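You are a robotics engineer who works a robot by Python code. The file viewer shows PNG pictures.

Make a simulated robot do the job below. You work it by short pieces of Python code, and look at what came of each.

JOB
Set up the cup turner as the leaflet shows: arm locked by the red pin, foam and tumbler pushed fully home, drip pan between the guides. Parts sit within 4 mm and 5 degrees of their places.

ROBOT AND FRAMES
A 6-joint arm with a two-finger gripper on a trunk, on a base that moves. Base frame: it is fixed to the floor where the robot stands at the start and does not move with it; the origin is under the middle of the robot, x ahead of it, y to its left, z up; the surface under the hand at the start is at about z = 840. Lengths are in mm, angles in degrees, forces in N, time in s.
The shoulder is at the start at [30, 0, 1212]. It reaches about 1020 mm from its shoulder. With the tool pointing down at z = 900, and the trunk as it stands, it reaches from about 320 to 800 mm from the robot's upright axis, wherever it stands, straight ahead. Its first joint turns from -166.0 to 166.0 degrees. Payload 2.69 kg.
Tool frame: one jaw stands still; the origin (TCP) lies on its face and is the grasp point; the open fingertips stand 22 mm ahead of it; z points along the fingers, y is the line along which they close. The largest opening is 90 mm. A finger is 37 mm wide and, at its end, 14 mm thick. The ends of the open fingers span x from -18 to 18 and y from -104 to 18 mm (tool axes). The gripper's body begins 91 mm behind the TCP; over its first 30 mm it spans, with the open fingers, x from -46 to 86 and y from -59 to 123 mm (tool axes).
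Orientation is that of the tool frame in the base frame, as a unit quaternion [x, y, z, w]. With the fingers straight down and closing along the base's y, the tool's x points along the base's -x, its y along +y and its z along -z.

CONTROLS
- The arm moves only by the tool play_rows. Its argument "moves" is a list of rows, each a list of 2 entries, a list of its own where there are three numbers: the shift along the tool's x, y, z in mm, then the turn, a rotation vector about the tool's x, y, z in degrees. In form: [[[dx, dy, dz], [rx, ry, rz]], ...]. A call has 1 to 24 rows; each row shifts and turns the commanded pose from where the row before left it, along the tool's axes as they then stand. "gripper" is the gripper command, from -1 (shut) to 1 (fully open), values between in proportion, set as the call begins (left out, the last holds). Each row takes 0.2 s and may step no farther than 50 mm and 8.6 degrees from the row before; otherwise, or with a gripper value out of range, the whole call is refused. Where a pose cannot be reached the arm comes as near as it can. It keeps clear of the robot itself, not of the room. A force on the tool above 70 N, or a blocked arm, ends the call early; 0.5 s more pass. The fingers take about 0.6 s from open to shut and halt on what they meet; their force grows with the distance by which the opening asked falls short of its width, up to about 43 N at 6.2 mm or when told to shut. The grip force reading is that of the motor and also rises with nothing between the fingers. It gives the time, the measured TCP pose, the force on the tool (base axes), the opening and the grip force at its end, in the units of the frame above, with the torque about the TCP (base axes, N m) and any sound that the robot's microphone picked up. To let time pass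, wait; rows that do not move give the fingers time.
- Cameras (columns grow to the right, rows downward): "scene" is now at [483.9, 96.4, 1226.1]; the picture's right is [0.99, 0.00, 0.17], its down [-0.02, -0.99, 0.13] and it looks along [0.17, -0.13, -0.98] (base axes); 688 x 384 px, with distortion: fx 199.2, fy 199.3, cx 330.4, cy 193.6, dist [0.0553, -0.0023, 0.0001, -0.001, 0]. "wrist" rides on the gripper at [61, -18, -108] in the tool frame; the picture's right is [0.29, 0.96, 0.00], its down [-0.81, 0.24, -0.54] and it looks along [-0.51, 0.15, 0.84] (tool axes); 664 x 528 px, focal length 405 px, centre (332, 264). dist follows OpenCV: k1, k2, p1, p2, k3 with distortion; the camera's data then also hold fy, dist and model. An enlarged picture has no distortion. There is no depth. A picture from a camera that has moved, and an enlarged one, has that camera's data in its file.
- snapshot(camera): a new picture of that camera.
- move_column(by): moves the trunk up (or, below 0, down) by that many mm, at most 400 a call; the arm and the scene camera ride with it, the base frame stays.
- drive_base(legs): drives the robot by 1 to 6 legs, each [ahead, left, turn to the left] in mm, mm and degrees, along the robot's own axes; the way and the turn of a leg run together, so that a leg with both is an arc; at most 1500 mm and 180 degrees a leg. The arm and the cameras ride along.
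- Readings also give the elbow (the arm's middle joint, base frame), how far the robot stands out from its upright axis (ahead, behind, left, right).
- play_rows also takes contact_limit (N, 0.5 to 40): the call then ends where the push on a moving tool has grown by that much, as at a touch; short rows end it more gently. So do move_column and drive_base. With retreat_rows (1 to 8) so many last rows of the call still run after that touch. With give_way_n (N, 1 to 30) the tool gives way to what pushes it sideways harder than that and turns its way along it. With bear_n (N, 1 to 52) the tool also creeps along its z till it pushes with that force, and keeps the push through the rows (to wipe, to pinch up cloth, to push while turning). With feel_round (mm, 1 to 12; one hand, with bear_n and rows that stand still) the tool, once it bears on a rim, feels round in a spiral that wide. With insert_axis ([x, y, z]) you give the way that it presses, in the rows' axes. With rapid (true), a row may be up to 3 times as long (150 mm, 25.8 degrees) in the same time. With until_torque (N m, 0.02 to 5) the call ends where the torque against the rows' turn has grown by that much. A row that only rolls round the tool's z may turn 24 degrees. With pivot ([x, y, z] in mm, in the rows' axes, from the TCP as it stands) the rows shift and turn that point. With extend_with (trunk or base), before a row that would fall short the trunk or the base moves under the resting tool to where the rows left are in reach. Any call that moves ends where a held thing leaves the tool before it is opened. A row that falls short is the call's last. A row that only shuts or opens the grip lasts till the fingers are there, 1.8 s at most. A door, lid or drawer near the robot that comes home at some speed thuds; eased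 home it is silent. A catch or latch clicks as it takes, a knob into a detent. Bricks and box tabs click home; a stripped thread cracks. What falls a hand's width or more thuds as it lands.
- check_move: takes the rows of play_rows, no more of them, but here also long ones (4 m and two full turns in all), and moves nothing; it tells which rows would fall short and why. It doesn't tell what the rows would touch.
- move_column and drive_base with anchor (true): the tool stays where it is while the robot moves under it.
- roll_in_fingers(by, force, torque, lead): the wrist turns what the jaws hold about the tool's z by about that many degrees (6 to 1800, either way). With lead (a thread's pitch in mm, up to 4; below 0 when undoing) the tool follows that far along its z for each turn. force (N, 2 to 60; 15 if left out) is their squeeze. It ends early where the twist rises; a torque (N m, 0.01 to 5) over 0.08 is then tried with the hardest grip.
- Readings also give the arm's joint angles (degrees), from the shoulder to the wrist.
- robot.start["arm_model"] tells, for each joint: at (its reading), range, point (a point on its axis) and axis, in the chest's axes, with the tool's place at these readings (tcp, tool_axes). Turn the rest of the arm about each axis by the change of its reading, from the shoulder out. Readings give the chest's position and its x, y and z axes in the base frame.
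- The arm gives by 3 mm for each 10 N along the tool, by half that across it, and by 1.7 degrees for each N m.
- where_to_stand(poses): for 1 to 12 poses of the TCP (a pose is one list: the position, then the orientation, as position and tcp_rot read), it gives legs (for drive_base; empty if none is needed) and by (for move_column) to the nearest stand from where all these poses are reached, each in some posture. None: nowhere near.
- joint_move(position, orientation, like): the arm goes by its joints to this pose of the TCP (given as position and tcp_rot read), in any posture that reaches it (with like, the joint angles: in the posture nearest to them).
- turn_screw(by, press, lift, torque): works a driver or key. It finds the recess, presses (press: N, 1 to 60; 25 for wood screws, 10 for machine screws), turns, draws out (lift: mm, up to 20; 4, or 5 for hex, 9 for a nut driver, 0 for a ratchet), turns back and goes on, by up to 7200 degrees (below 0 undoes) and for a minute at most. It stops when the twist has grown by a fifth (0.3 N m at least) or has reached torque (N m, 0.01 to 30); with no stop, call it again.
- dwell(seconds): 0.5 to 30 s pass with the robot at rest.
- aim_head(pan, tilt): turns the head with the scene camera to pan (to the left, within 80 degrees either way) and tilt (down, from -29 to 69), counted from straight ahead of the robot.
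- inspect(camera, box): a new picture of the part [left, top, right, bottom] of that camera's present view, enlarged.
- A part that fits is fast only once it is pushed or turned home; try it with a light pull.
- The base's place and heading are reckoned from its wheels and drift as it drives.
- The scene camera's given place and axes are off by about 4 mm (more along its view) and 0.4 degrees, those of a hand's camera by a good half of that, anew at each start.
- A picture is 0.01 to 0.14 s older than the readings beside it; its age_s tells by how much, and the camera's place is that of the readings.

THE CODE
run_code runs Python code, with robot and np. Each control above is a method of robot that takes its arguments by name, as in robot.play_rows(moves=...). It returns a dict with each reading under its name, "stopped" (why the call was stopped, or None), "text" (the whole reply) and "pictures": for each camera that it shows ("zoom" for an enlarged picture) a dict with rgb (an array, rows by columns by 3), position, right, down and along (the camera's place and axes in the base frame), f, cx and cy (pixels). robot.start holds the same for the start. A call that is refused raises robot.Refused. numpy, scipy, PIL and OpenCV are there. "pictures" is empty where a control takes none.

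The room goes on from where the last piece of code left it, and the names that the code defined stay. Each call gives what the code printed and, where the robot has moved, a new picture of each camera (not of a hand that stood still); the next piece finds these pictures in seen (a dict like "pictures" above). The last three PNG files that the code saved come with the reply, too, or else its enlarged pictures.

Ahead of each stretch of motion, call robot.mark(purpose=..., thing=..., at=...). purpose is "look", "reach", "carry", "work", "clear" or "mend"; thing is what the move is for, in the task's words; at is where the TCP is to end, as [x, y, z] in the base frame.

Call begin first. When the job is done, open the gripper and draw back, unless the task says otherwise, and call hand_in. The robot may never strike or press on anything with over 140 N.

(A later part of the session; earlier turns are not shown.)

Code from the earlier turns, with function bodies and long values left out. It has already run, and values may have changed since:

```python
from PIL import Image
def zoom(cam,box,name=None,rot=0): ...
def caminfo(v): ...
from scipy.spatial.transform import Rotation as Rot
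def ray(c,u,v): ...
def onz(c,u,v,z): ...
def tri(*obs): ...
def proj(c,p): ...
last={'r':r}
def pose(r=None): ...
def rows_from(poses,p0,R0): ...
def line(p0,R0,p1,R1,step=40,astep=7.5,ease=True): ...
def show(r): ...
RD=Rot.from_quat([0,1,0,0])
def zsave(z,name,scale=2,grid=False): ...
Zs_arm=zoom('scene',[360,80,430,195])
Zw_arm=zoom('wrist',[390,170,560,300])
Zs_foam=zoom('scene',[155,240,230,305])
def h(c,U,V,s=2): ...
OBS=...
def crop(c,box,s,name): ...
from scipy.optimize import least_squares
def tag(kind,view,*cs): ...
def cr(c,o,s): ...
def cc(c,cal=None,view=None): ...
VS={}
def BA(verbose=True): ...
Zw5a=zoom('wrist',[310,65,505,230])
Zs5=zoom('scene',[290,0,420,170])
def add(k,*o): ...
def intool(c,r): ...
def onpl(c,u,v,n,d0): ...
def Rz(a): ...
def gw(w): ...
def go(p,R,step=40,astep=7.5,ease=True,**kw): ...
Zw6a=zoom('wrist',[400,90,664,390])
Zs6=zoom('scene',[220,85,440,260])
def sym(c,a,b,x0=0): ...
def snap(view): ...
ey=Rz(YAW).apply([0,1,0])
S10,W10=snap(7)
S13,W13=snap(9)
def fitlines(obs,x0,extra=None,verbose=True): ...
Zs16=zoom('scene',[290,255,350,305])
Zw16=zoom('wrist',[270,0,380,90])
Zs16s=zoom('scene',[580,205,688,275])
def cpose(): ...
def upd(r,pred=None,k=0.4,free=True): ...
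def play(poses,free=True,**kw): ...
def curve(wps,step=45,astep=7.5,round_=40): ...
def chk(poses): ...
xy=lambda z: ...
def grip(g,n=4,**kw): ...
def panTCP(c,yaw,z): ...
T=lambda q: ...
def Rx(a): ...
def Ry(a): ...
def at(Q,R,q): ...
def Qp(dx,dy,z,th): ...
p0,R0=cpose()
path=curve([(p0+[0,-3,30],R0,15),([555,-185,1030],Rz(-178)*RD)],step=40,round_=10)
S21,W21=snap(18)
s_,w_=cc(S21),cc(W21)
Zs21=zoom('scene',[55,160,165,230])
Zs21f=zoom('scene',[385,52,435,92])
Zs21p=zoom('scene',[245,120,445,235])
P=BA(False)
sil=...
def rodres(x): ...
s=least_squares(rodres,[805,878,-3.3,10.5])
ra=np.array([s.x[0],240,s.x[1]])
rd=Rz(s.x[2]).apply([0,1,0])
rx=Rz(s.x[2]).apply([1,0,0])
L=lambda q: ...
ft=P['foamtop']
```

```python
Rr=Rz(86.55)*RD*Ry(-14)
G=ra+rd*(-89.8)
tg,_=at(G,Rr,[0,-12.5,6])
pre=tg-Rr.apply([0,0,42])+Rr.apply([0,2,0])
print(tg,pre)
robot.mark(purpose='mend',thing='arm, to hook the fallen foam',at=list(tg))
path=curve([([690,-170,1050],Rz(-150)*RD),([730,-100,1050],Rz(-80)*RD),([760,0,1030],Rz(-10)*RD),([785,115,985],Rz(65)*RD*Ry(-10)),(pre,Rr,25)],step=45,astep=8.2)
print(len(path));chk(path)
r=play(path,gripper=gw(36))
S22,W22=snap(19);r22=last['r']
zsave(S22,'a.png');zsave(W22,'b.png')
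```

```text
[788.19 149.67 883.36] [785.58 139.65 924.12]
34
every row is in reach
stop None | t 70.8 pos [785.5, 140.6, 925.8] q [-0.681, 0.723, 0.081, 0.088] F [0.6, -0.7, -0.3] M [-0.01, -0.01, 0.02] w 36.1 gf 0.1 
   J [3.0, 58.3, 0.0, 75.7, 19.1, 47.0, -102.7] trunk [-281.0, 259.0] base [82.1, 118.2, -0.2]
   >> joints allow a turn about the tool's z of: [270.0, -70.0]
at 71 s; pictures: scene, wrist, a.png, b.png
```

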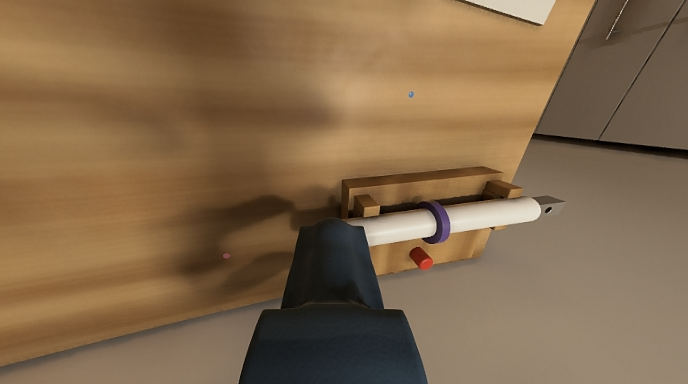

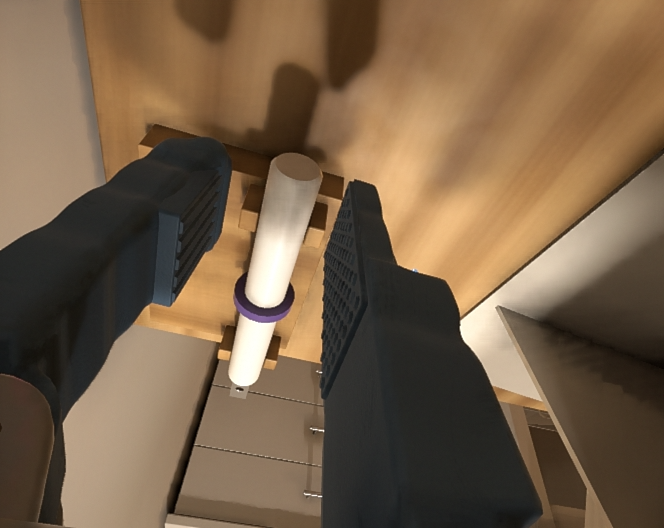

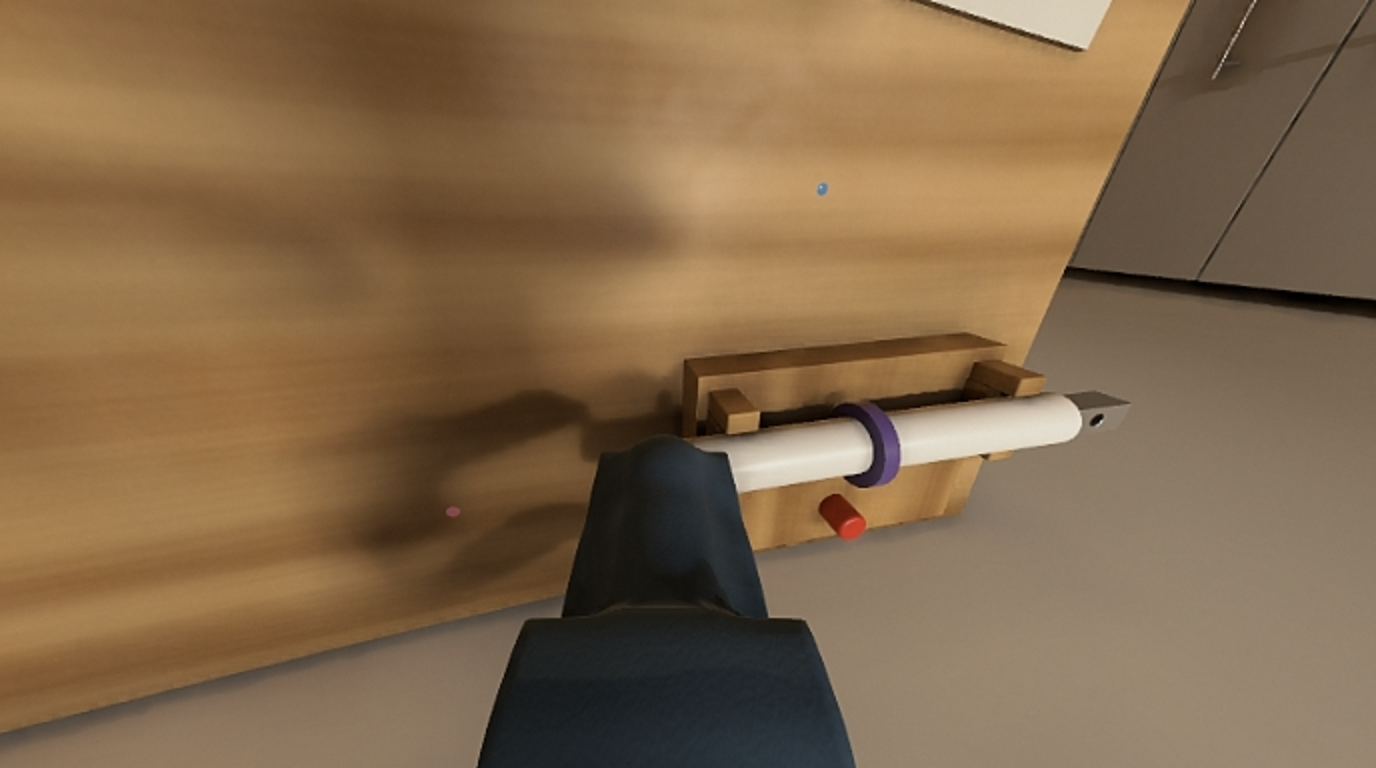

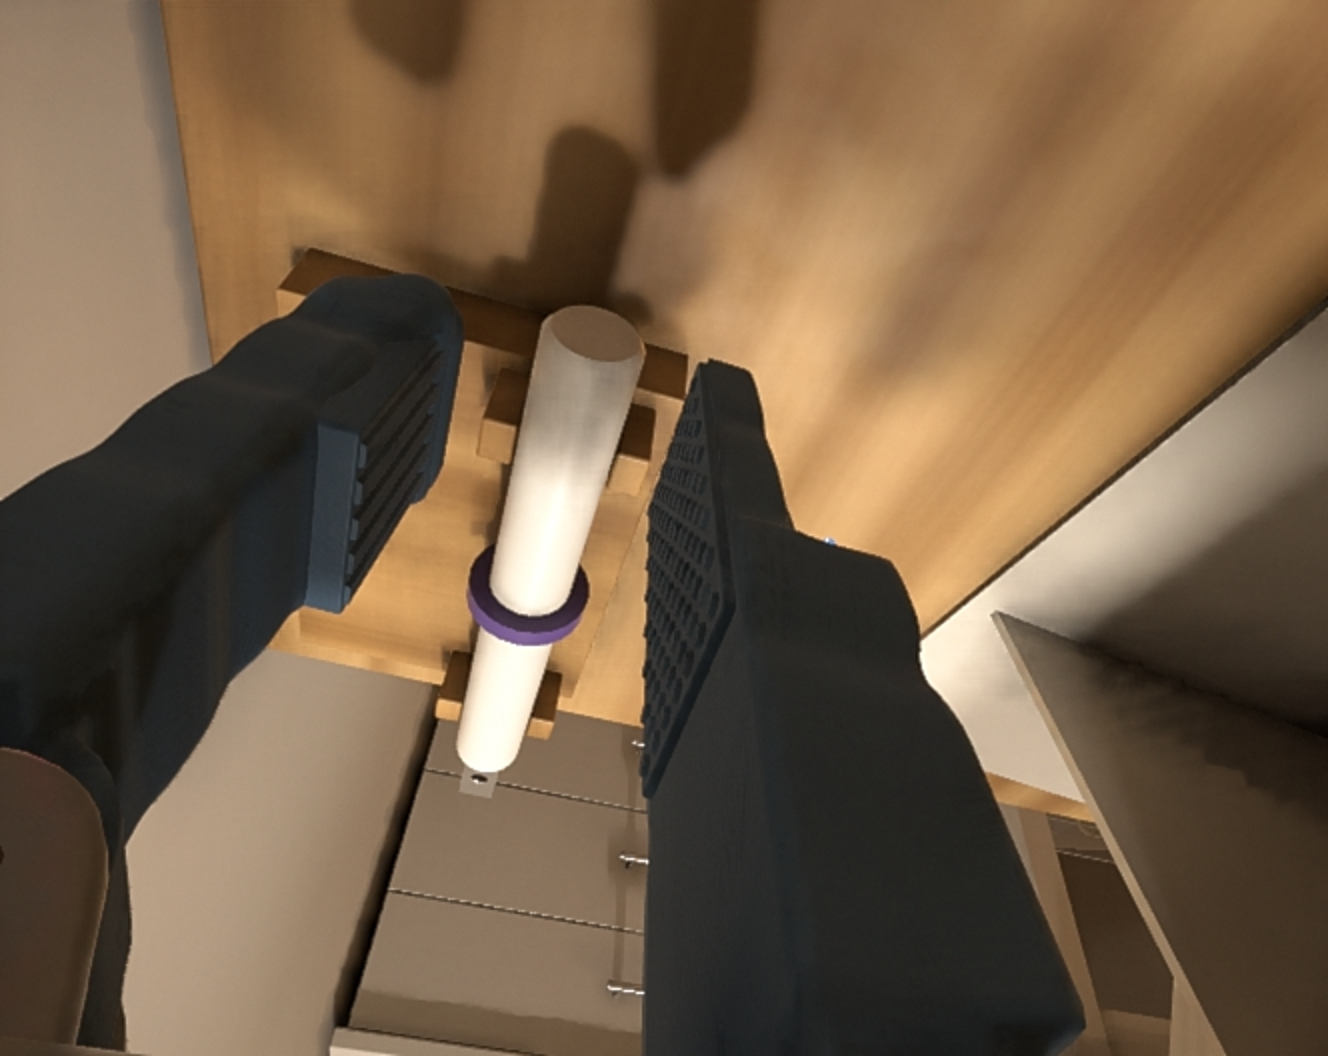

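```python
p,R=pose();T=lambda q:R.inv().apply(q-p)
s_,w_=cc(S22),cc(W22)
for n,o in dict(hole=[h(s_,1097,420),h(w_,479,778)],tip=[h(s_,1131,403),h(w_,492,797)],post=[h(s_,727,414),h(w_,646,461)],cr1b=[h(s_,684,360),h(w_,688,356)],cr1=[h(s_,698,376),h(w_,684,401)]).items():
    q,e=tri(*o);print(n,q,e,'L',L(q),'T',T(q))
q=onz(w_,591/2,334/2,ra[2]);print('end',L(q),T(q))
q=onz(w_,479/2,778/2,ra[2]+6);print('hole',L(q),T(q))
for U,V in [(646,461),(484,421)]:
    q=onz(w_,U/2,V/2,ra[2]-.5);print('post',L(q),T(q))
print(onz(w_,688/2,356/2,838.3),P['cr1b'])
```

```text
hole [813.45 330.85 882.51] [0.1, 0.1] L [ 1.78 91.12  4.97] T [-175.82  -16.35   87.57]
tip [807.94 343.89 882.66] [0.1, 0.1] L [ -4.52 103.8    5.12] T [-188.18  -10.06   90.42]
post [785.56 175.76 874.23] [0.4, 0.4] L [-16.7  -65.36  -3.31] T [-21.86   2.2   58.42]
cr1b [779.08 171.47 836.56] [0.1, 0.1] L [-22.91 -70.04 -40.98] T [-8.38  8.51 93.89]
cr1 [778.83 171.8  854.7 ] [0.2, 0.2] L [-23.18 -69.72 -22.84] T [-13.     8.73  76.34]
end [  2.65 -95.87   0.  ] [  7.01 -17.15  48.02]
hole [ 1.79 88.78  6.  ] [-173.79  -16.37   86.02]
post [-16.17 -67.36  -0.5 ] [-20.59   1.66  55.22]
post [ 20.26 -66.58  -0.5 ] [-21.31 -34.77  55.5 ]
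[779.2  170.16 838.3 ] [777.17 171.34 838.6 ]
at 71 s; pictures: none, as the robot has not moved
```

```python
def rel(d,rot=None):
    p0,R0=cpose();return (p0+R0.apply(d),R0*rot if rot is not None else R0)
r=play([rel([1.5,-4,20]),rel([1.5,-5,36]),rel([1.3,-6,43.5])],contact_limit=4)
if not r['stopped']:
    r=grip(-1,4)
    S23,W23=snap(20);r23=last['r'];rodgrab=cpose()
    p0,R0=cpose()
    r=play([(p0+[0,0,d],R0) for d in (1,3,5,6,6,6,6)])
    S24,W24=snap(21)
    Image.fromarray(np.hstack([W23['rgb'],W24['rgb']])).save('a.png');Image.fromarray(np.vstack([S23['rgb'],S24['rgb']])).resize((1032,1152)).save('b.png')
```

```text
stop None | t 73.0 pos [790.2, 148.2, 883.7] q [-0.679, 0.724, 0.081, 0.089] F [-0.1, -0.1, 0.1] M [-0.02, 0.03, 0.01] w 36.1 gf 0.0 
   J [2.2, 63.3, 0.0, 72.7, 19.8, 44.9, -102.8] trunk [-281.0, 259.0] base [82.1, 118.2, -0.2]
   >> joints allow a turn about the tool's z of: [270.0, -70.0]
stop None | t 74.3 pos [790.3, 148.2, 883.2] q [-0.679, 0.724, 0.081, 0.089] F [0.0, 0.8, 0.2] M [-0.01, 0.01, 0.01] w 18.6 gf 42.4 
   J [2.2, 63.4, 0.0, 72.6, 19.8, 45.0, -102.8] trunk [-281.0, 259.0] base [82.1, 118.2, -0.2]
   >> mean force: [-0.09, 0.12, -0.03]
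   >> joints allow a turn about the tool's z of: [270.0, -70.0]
stop None | t 75.8 pos [791.8, 149.9, 887.7] q [-0.679, 0.724, 0.081, 0.088] F [0.5, 0.1, -0.5] M [-0.02, 0.03, 0.04] w 18.6 gf 42.7 
   J [2.1, 62.9, 0.0, 72.7, 19.5, 45.4, -102.4] trunk [-281.0, 259.0] base [82.1, 118.2, -0.2]
   >> mean force: [-0.16, -0.02, -0.45]
   >> joints allow a turn about the tool's z of: [270.0, -70.0]
at 76 s; pictures: scene, wrist, a.png, b.png
```

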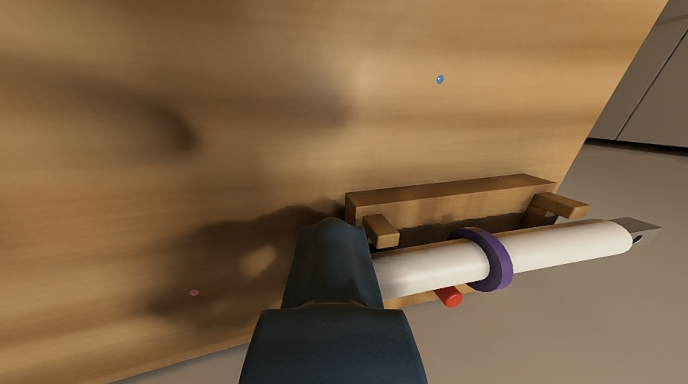

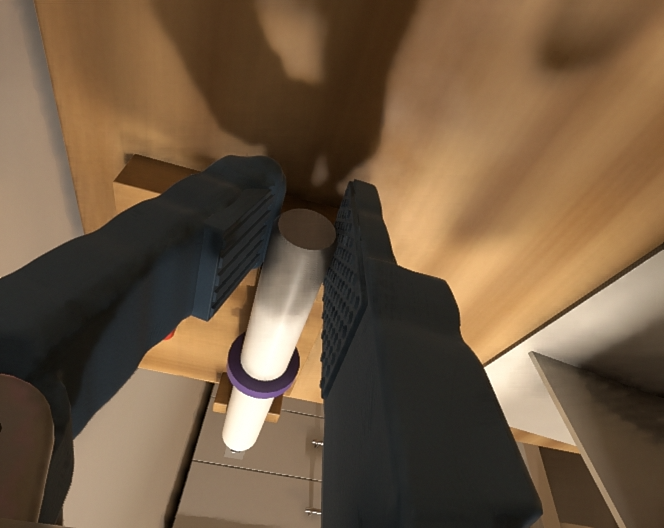

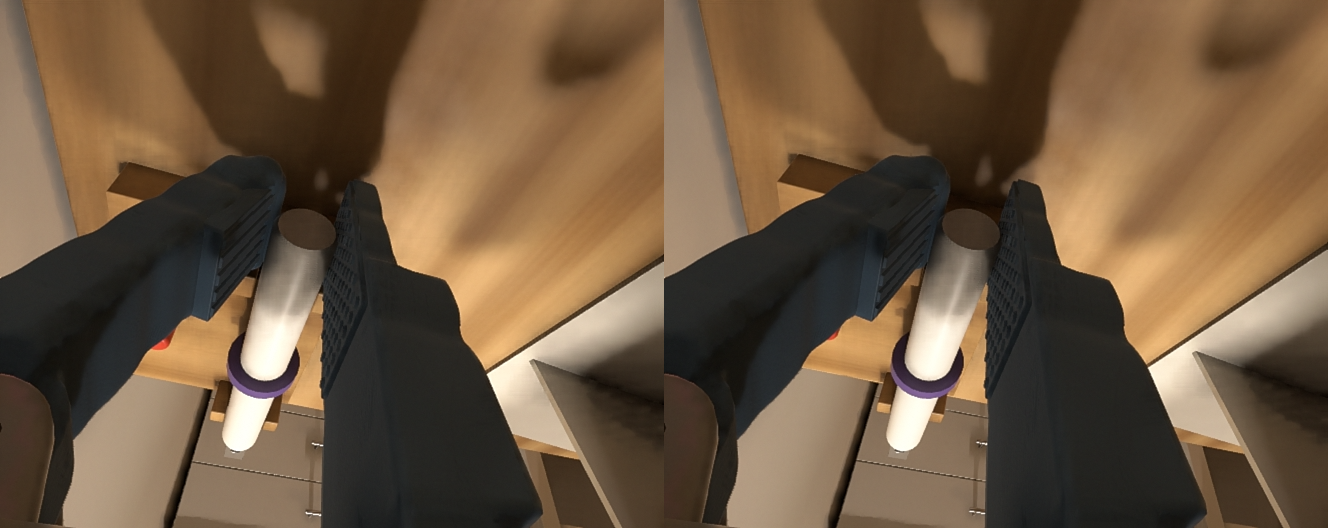

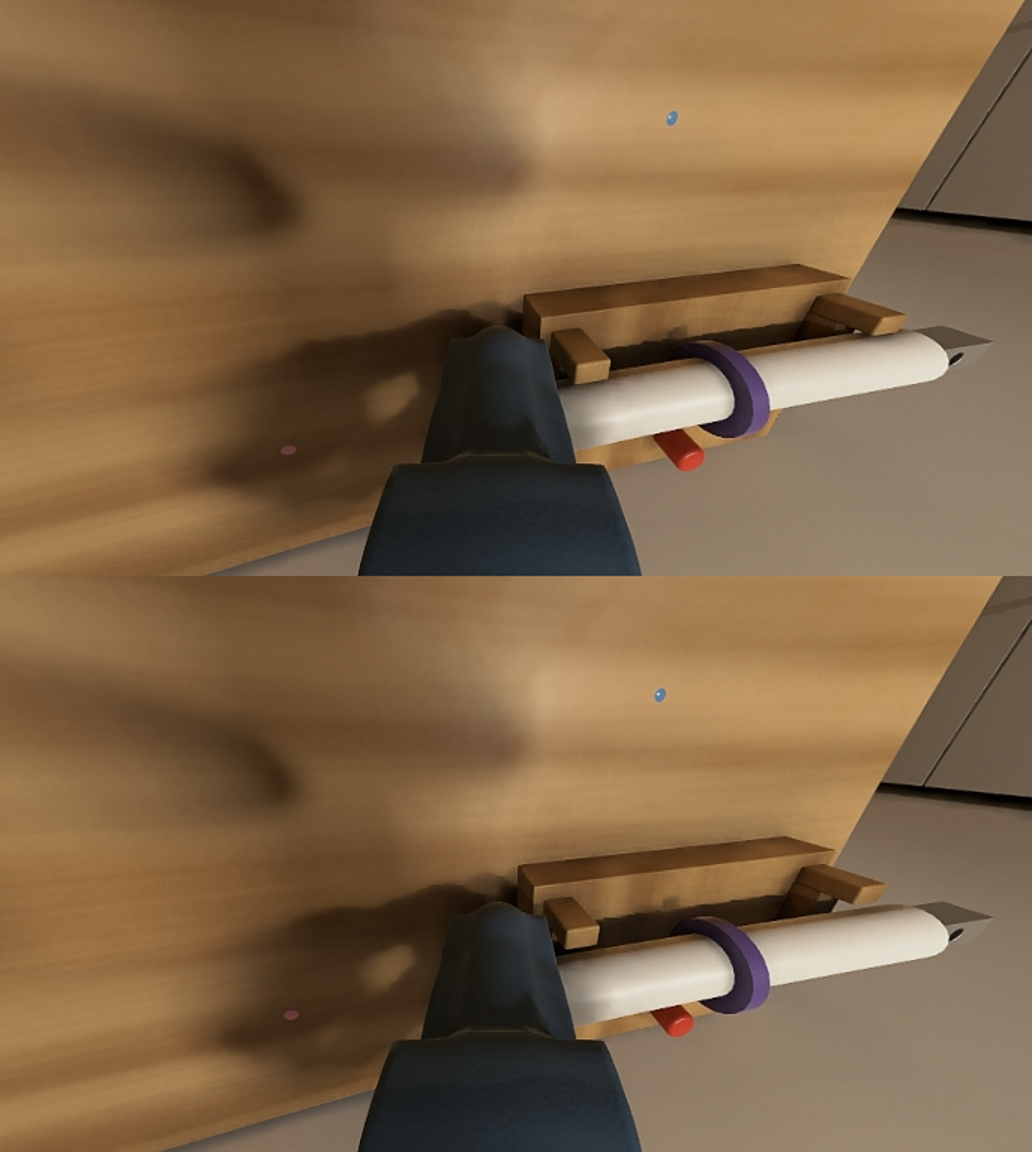

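```python
p0,R0=cpose()
RL=lambda yaw,b=-14:Rz(yaw)*RD*Ry(b)
robot.mark(purpose='mend',thing='foam',at=[52,-212,95])
path=curve([(p0+[0,0,40],R0,20),([765,130,1150],RL(84)),([680,20,1195],RL(60)),([500,-170,1195],RL(10)),([300,-310,1150],RL(-45))],step=45,astep=7.5)
print(len(path));chk(path)
r=play(path)
def base(legs,**kw):
    r=robot.drive_base(legs=legs,**kw);upd(r);show(r);return r
def column(by,**kw):
    r=robot.move_column(by=by,**kw);upd(r);show(r);return r
if not r['stopped']: r=base([[-182,7,0]])
```

```text
26
every row is in reach
stop None | t 82.1 pos [297.7, -310.4, 1148.6] q [0.379, 0.918, -0.046, 0.111] F [-0.1, -0.6, -2.1] M [0.03, 0.04, 0.0] w 18.6 gf 42.8 
   J [69.8, 10.0, 0.0, 122.3, 10.1, 35.5, -32.7] trunk [-281.0, 259.0] base [82.1, 118.2, -0.2]
   >> joints allow a turn about the tool's z of: [200.0, -140.0]
stop None | t 83.9 pos [110.1, -303.8, 1149.4] q [0.378, 0.918, -0.045, 0.111] F [0.2, -0.5, 0.1] M [0.03, 0.02, 0.0] w 18.6 gf 42.6 
   J [69.8, 10.0, 0.0, 122.2, 10.1, 35.6, -32.8] trunk [-281.0, 259.0] base [-103.0, 123.6, 0.1]
at 84 s; pictures: scene, wrist
```

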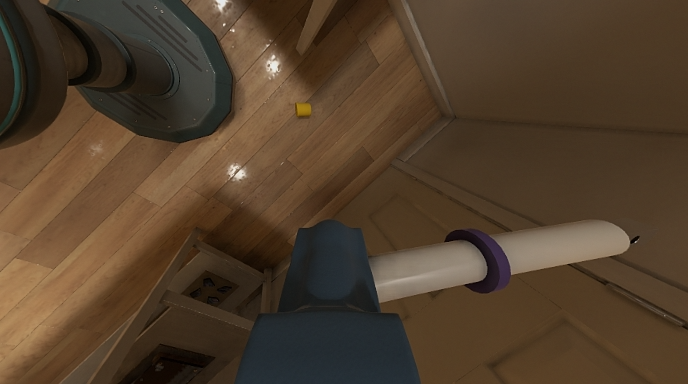

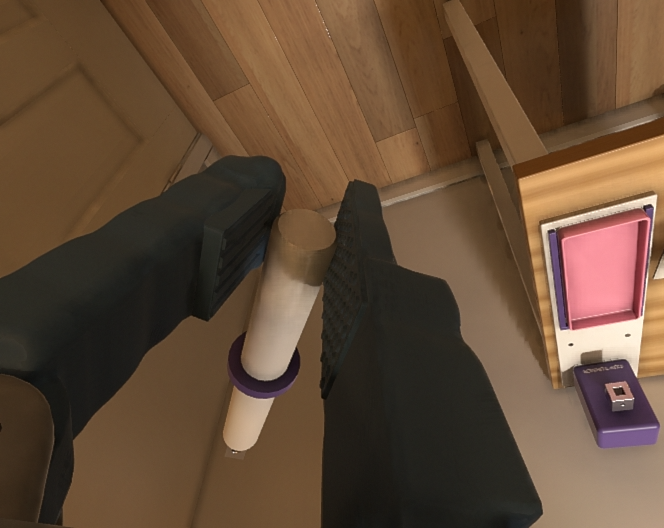

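```python
S25,W25=snap(22)
print(onz(cc(S25),303.5,110,34))
r=robot.aim_head(pan=-35,tilt=20);upd(r,cpose())
r=column(-281)
path=curve([([90,-280,600],RL(-45,-8)),([35,-200,300],RL(-45,-2)),([22,-182,180],RL(-45,0),30)],step=45)
chk(path)
r=play(path)
S26,W26=snap(23);r26=last['r']
zsave(S26,'a.png');zsave(W26,'b.png')
```

```text
[ 207.84 -378.94   34.  ]
stop None | t 89.4 pos [110.9, -304.7, 869.4] q [0.378, 0.918, -0.046, 0.111] F [0.6, 0.1, -0.2] M [0.01, 0.03, -0.03] w 18.6 gf 42.6 
   J [69.9, 10.1, 0.0, 122.1, 10.2, 35.6, -32.8] trunk [0.0, 540.0] base [-102.7, 123.6, 0.1]
would fall short: row 9, 10, 11, 12, 13, 15, 19 (row 9: joint 6 at its end (1 is at the shoulder); short by 12.0 mm and 1.0 degrees; another posture of the arm reaches the last pose; with extend_with the robot looks for a place from which the rows are in reach)
stop None | t 92.3 pos [77.9, -259.0, 520.8] q [0.381, 0.923, -0.014, 0.052] F [0.1, -0.5, -0.7] M [0.06, 0.08, -0.02] w 18.6 gf 43.1 
   J [70.6, 54.2, 0.0, 126.0, 147.6, 6.5, -173.3] trunk [0.0, 540.0] base [-102.7, 123.6, 0.1]
   >> out of reach, approached as far as the arm can: row 9 (row 9: joint 6 at its end (1 is at the shoulder); short by 12.0 mm and 1.0 degrees)
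   >> joints allow a turn about the tool's z of: [350.0, 0.0]
at 92 s; pictures: scene, wrist, a.png, b.png
```

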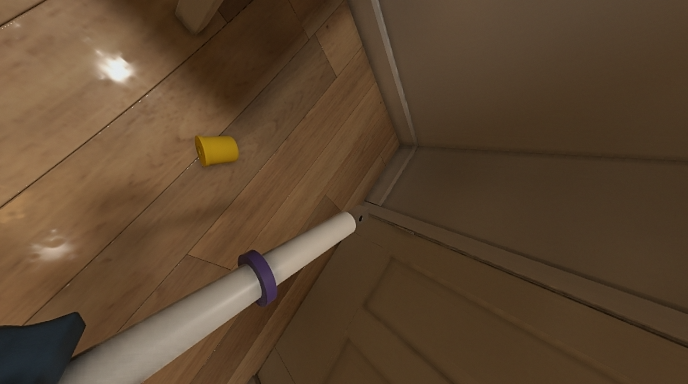

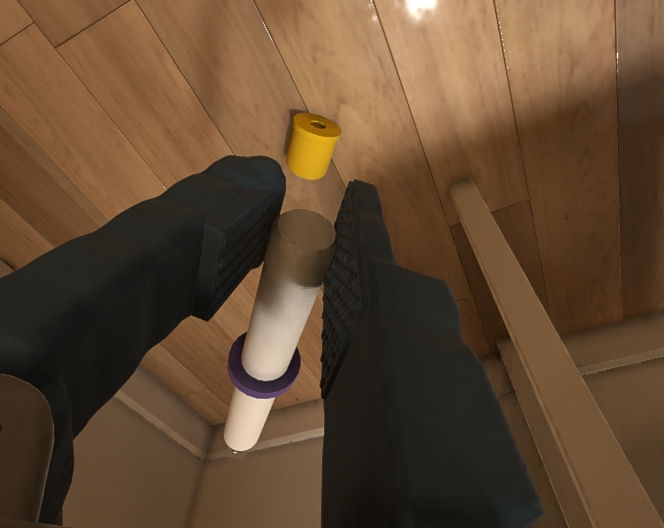

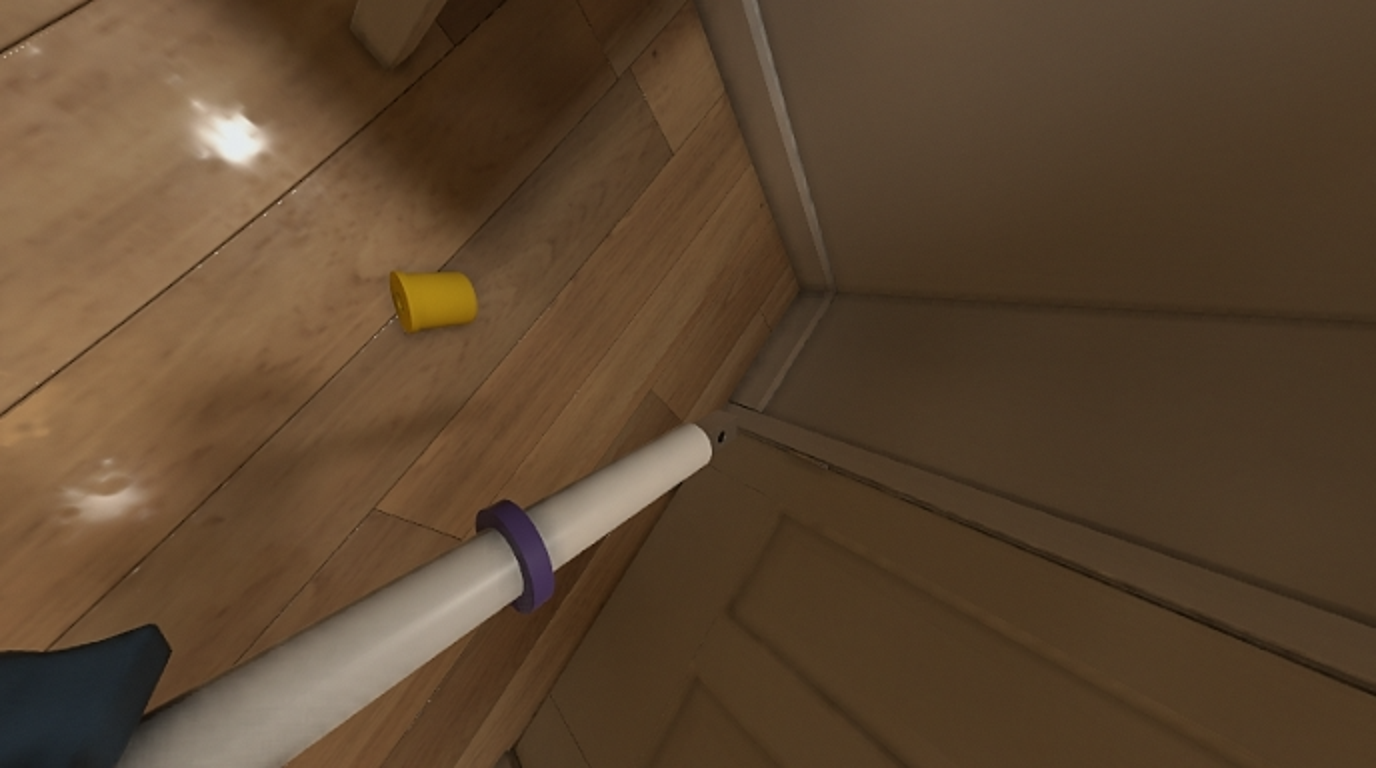

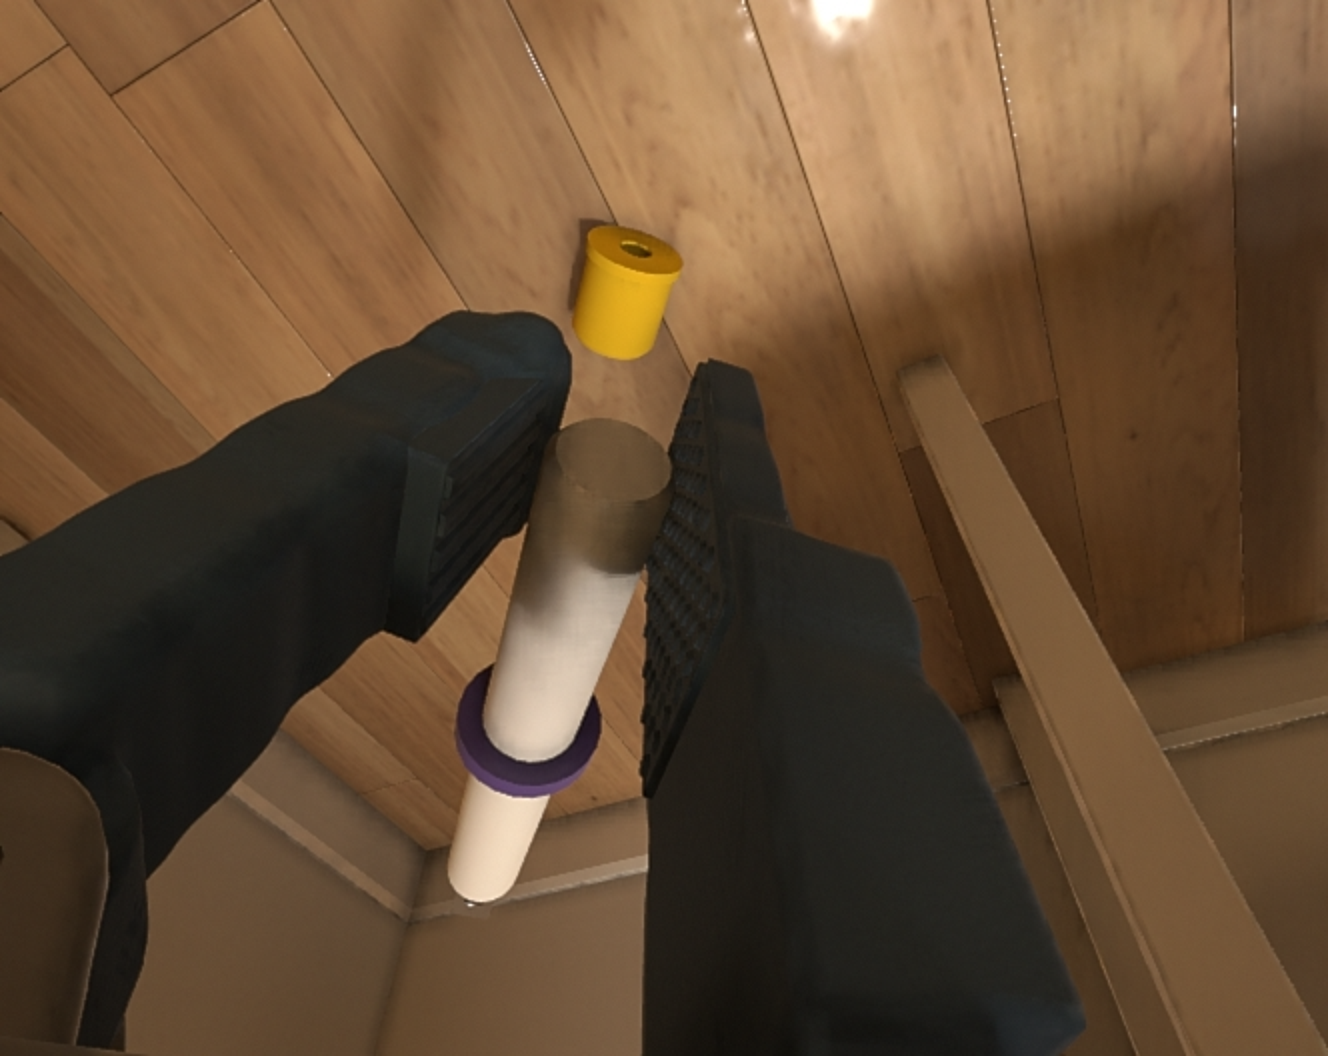

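```python
upd(last['r'])
AM=robot.start['arm_model']
def FK(J,r=None):
    r=r or last['r']
    R=Rot.identity();t=np.zeros(3)
    for i in range(7):
        ax=np.array(AM['axis'][i]);
        if np.linalg.norm(ax)<.5: continue
        Ri=Rot.from_rotvec(ax/np.linalg.norm(ax)*np.radians(J[i]-AM['at'][i]));pt=np.array(AM['point'][i])
        t=t+R.apply(pt-Ri.apply(pt));R=R*Ri
    C=Rot.from_matrix(np.array(r['chest axes']).T)
    return C.apply(R.apply(AM['tcp'])+t)+r['chest position'],C*R*Rot.from_matrix(np.array(AM['tool_axes']).T)
def IK(p,R,J0=None,r=None):
    J0=np.array(J0 if J0 is not None else last['r']['joint angles'],float);idx=[0,1,3,4,5,6]
    def f(x):
        J=J0.copy();J[idx]=x;q,Q=FK(J,r);return np.concatenate([q-p,(Q.inv()*R).as_rotvec()*300,(x-J0[idx])*0.002])
    s=least_squares(f,J0[idx]);J=J0.copy();J[idx]=s.x;return J,np.linalg.norm(s.fun[:6])
def jpath(path,r=None,J0=None,every=1):
    J=J0;out=[]
    for i,(p,R) in enumerate(path):
        J,e=IK(np.array(p,float),R,J,r);out.append(J)
        if i%every==0 or i==len(path)-1: print(i,np.array(p).round(0),J.round(0),round(e,1))
    return out
def chk(poses):
    p0,R0=cpose();poses=list(poses)
    if len(poses)>24: poses=[poses[int(i)] for i in np.linspace(0,len(poses)-1,24)]
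    t=robot.check_move(moves=rows_from([(np.array(p,float),R) for p,R in poses],p0,R0))['text'];print(t);return t.startswith('every row')
q,Q=FK(last['r']['joint angles']);print(q,pose()[0],np.degrees((Q.inv()*pose()[1]).as_rotvec()),last['r']['chest position'],last['r']['chest axes'])
Zw26=zoom('wrist',[270,100,360,190]);tag('w',23,Zw26);zsave(Zw26,'a.png')
Zs26=zoom('scene',[185,125,250,175]);tag('s',23,Zs26);zsave(Zs26,'b.png')
```

```text
[  75.89 -259.36  522.5 ] [  77.9 -259.   520.8] [ 0.18  0.08 -0.18] [-101.4, 123.7, 928.6] [[1.0, -0.002, -0.0013], [0.002, 1.0, 0.0026], [0.0013, -0.0026, 1.0]]
5.87 times; it has an f, cx and cy of its own (528, 664, 3)
7.74 times; it has an f, cx and cy of its own (382, 688, 3)
at 92 s; pictures: a.png, b.png
```

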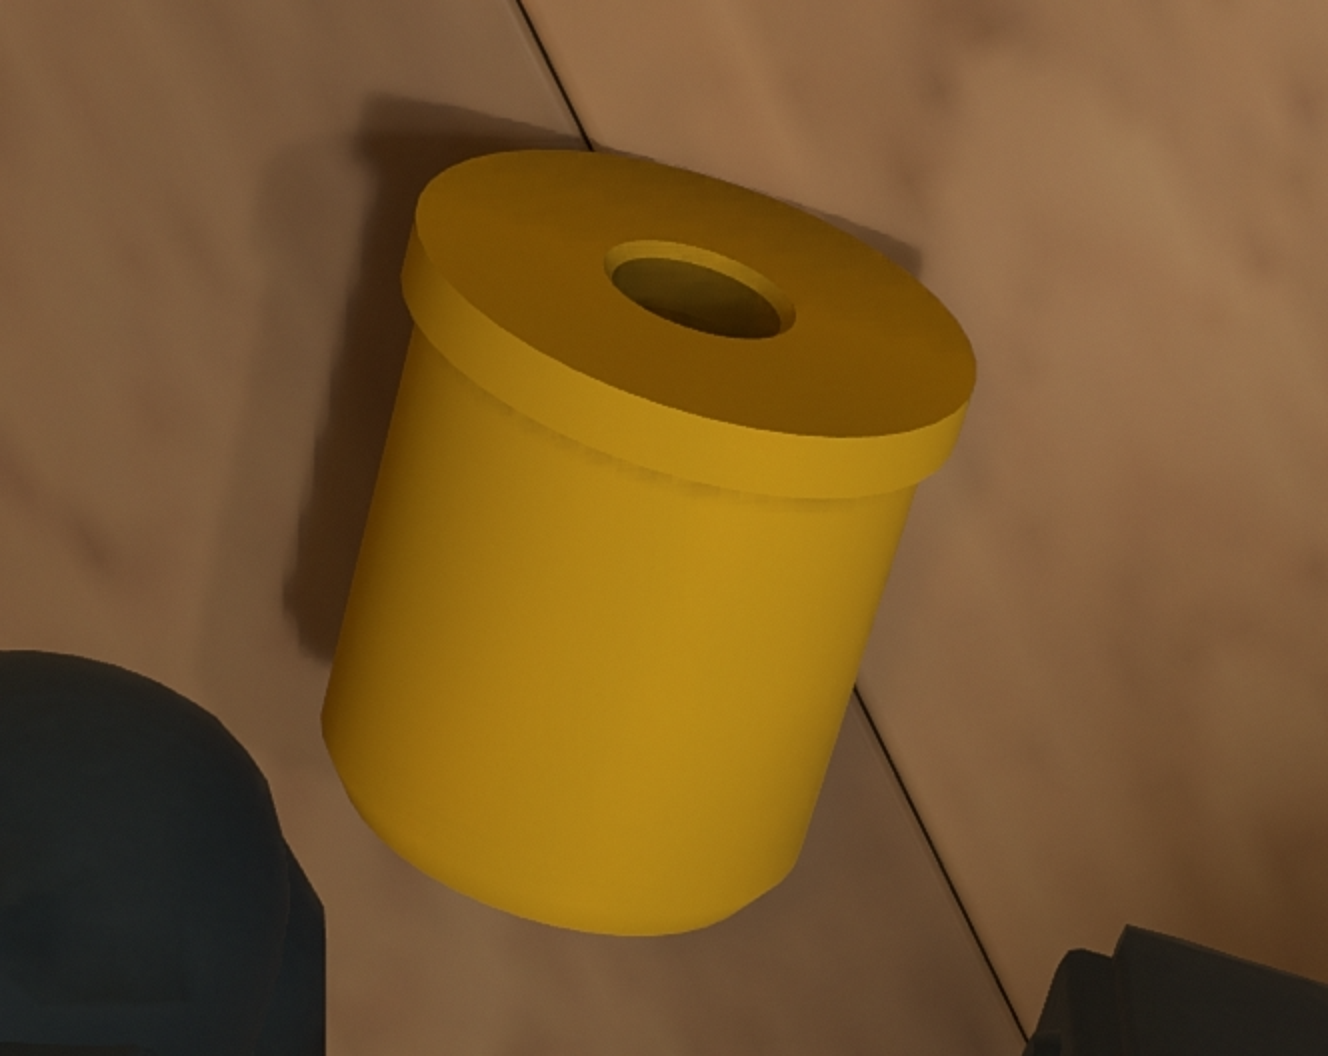

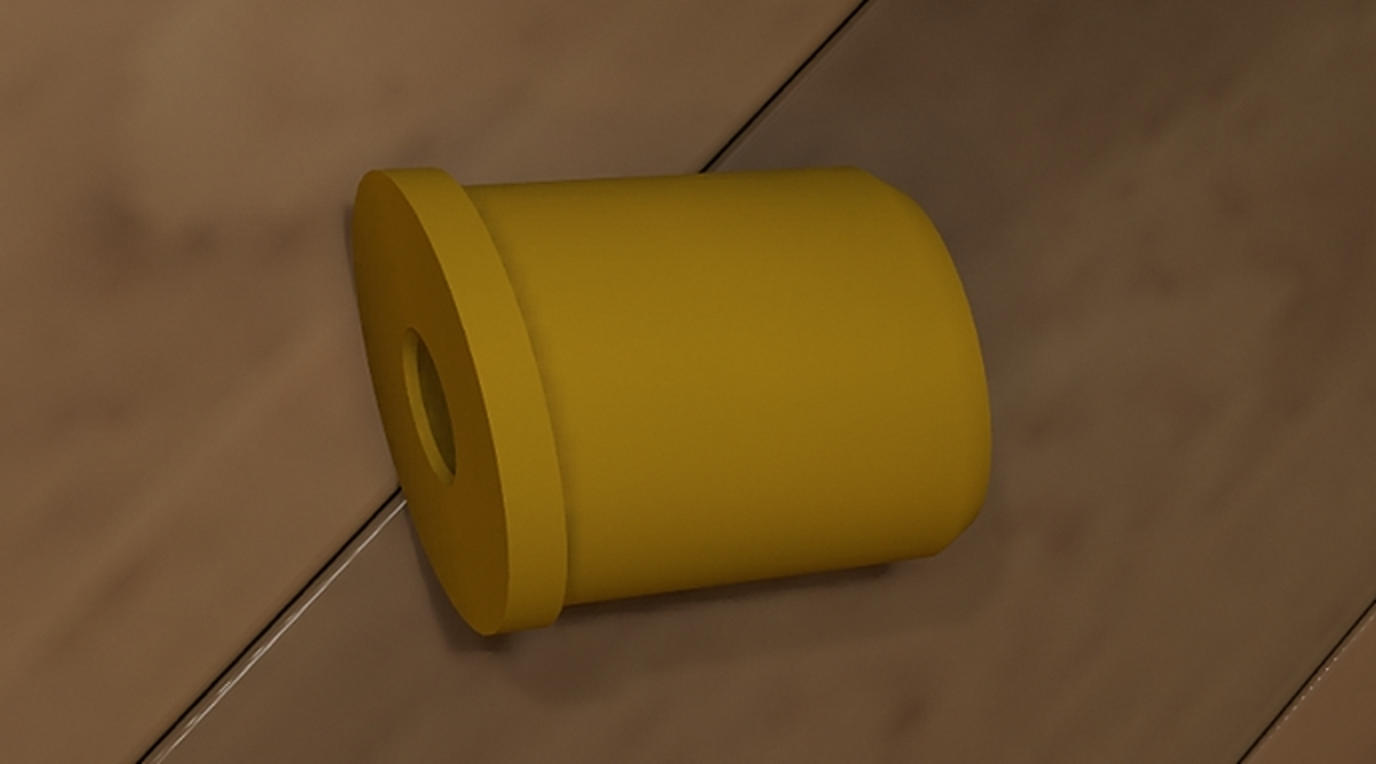

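```python
def axis(yaw,pit): return Rot.from_euler('ZY',[yaw,pit],degrees=True).apply([1,0,0])
def revres(c0,d,circ,sil):
    out=[]
    for (c_,u,v),s0,rad in circ:
        e1=np.cross(d,[0,0,1.] if abs(d[2])<.9 else [1.,0,0]);e1/=np.linalg.norm(e1);e2=np.cross(d,e1)
        th=np.linspace(0,2*np.pi,721)[:,None];pts=c0+d*s0+rad*(np.cos(th)*e1+np.sin(th)*e2)
        q=proj(c_,pts);i=np.argmin(np.linalg.norm(q[:-1]-[u,v],axis=1));tg=q[i+1]-q[i-1 if i else -2];tg/=np.linalg.norm(tg)
        e=np.array([u,v])-q[i];out.append((tg[0]*e[1]-tg[1]*e[0])*((pts[i]-c_['position'])@c_['along'])/c_['f'])
    for (c_,u,v),rad in sil:
        o,dr=ray(c_,u,v);n=np.cross(dr,d);out.append(abs((c0-o)@n)/np.linalg.norm(n)-rad)
    return out
def fitrev(circ,sil,x0,extra=None):
    f=lambda x:np.array(revres(x[:3],axis(x[3],x[4]),circ,sil)+(list(extra(x)) if extra else []))
    s=least_squares(f,x0,diff_step=None,x_scale=1.0,jac='3-point');print('fit',s.x,'res',s.fun);return s.x
w_,s_=cc(Zw26),cc(Zs26)
circ=[(h(w_,*q),0,36) for q in [(416,220),(540,149),(976,365),(850,437)]]+[(h(s_,*q),0,36) for q in [(379,170),(353,235),(490,636),(509,560)]]
sil=[(h(w_,*q),32.5) for q in [(411,335),(324,700),(912,500),(803,840)]]+[(h(s_,*q),32.5) for q in [(480,185),(830,167),(580,603),(910,558)]]
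xf=fitrev(circ,sil,[186,-346,36,-45,3])
xf2=fitrev(circ[:4],sil[:4],xf,lambda x:[(x[2]-36)*.3,(x[4]-3.3)*.3])
print(tri(h(w_,700,289),h(s_,429,406)))
W26t=intool(W26,r26);S26t=intool(S26,r26)
print('rod hole',tri(h(W26t,471,905),h(S26t,721,437)))
Zs26t=zoom('scene',[335,195,385,235]);tag('s',23,Zs26t);zsave(Zs26t,'a.png')
Zw26t=zoom('wrist',[195,400,285,480]);tag('w',23,Zw26t);zsave(Zw26t,'b.png')
```

```text
fit [ 183.16 -348.65   38.18  -44.9     2.32] res [ 0.52 -0.06  0.31  0.08  0.28  0.1   0.14 -0.22  0.03 -0.03  0.21  0.15
 -0.06 -0.16  0.17 -0.02]
fit [ 183.8  -348.95   36.14  -44.97    2.44] res [ 0.25 -0.    0.32  0.06  0.25  0.13  0.23  0.23  0.04 -0.26]
(array([ 183.3 , -348.64,   37.96]), [0.1, 0.1])
rod hole (array([-177.22,   -9.96,   41.39]), [0.7, 0.7])
9.59 times; it has an f, cx and cy of its own (382, 688, 3)
6.60 times; it has an f, cx and cy of its own (528, 664, 3)
at 92 s; pictures: a.png, b.png
```

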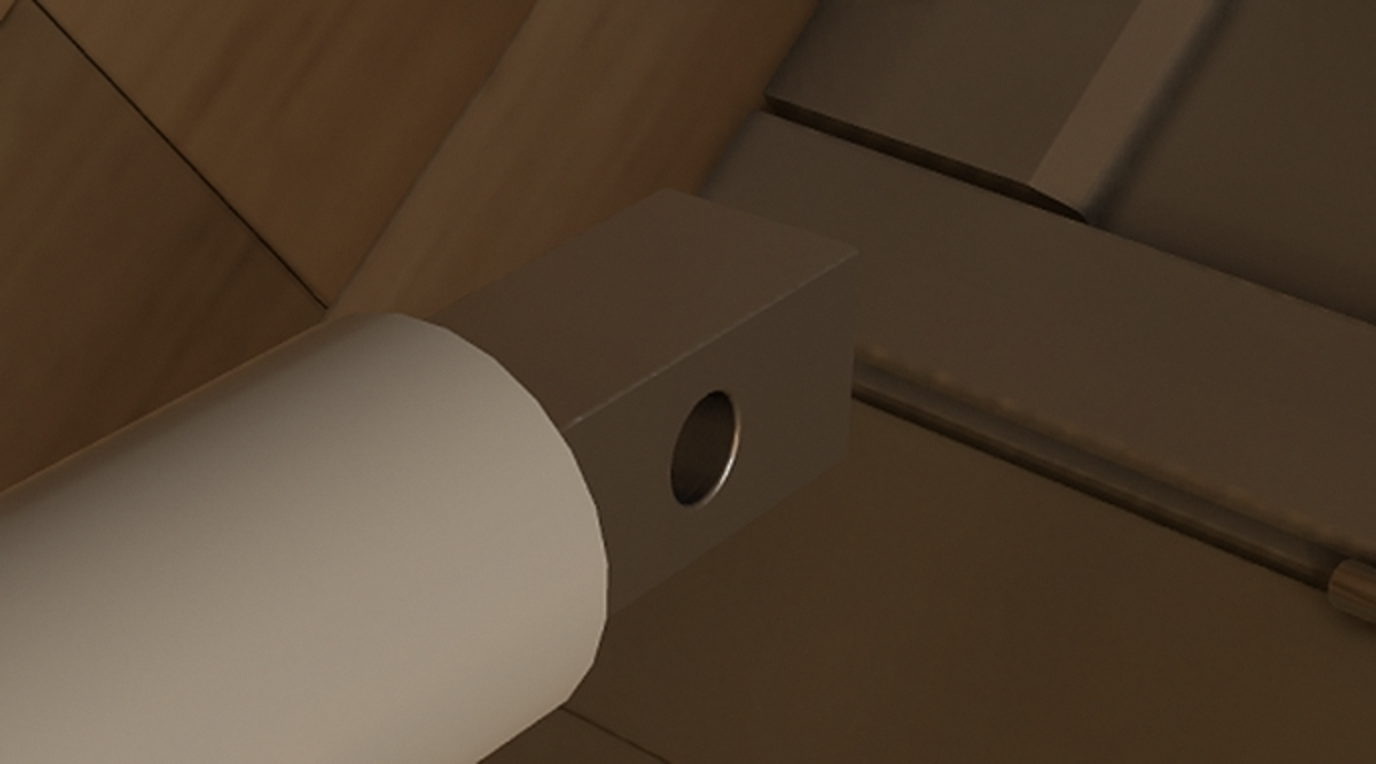

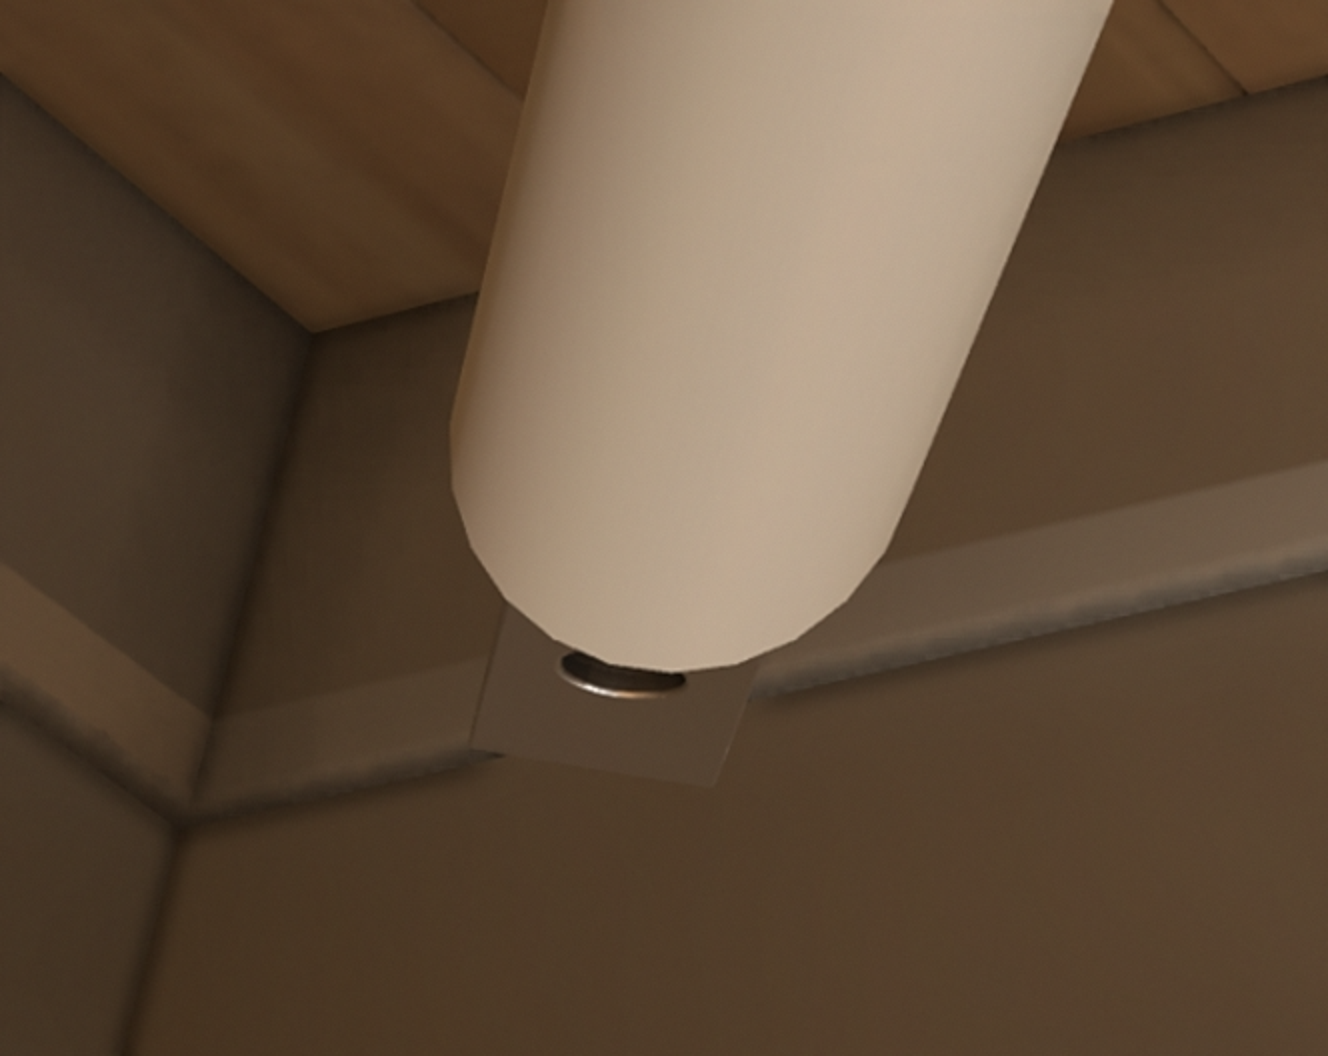

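```python
Zs,Zw=intool(Zs26t,r26),intool(Zw26t,r26)
c1=tri(h(Zs,858,251),h(Zw,715,788));c2=tri(h(Zs,849,455),h(Zw,469,747));hh=tri(h(Zs,706,448),h(Zw,622,673));print(c1,c2,hh)
dt=np.array([-np.cos(np.radians(14)),0,np.sin(np.radians(14))]);nt=np.array([dt[2],0,-dt[0]])
Tt=(c1[0]+c2[0])/2+nt*6;print('tip',Tt)
M=np.array([183.5,-348.8,37]);u_=axis(-45,0)
r=base([[-96,-105,0]])
sh=np.array(r['chest position'])+[27.5,0,0]
Rf=RL(-45,2);pf,_=at(M-u_*35+[0,0,70],Rf,Tt)
print('azimuth',np.degrees(np.arctan2(*(pf-sh)[[1,0]])),np.linalg.norm((pf-sh)[:2]))
J,e=IK(pf,Rf,[45,108,0,70,0,-5,0]);print(pf,J,e)
```

```text
(array([-189.97,   -3.62,   44.71]), [0.0, 0.0]) (array([-190.75,  -15.51,   45.15]), [0.0, 0.0]) (array([-177.25,   -9.66,   41.78]), [0.0, 0.0])
tip [-188.91   -9.57   50.75]
stop None | t 93.9 pos [-19.5, -366.1, 521.5] q [0.383, 0.922, -0.013, 0.052] F [0.8, 0.4, -0.5] M [0.04, 0.05, 0.01] w 18.6 gf 43.1 
   J [70.6, 54.2, 0.0, 125.9, 147.4, 6.4, -173.1] trunk [3.0, 543.0] base [-201.2, 22.4, -0.4]
azimuth -44.96777832159373 287.1626186180747
[  33.27 -185.04  164.31] [ 45.04 107.27   0.    90.9    0.56 -16.25  -0.73] 3.338054434225185e-05
at 94 s; pictures: scene, wrist
```

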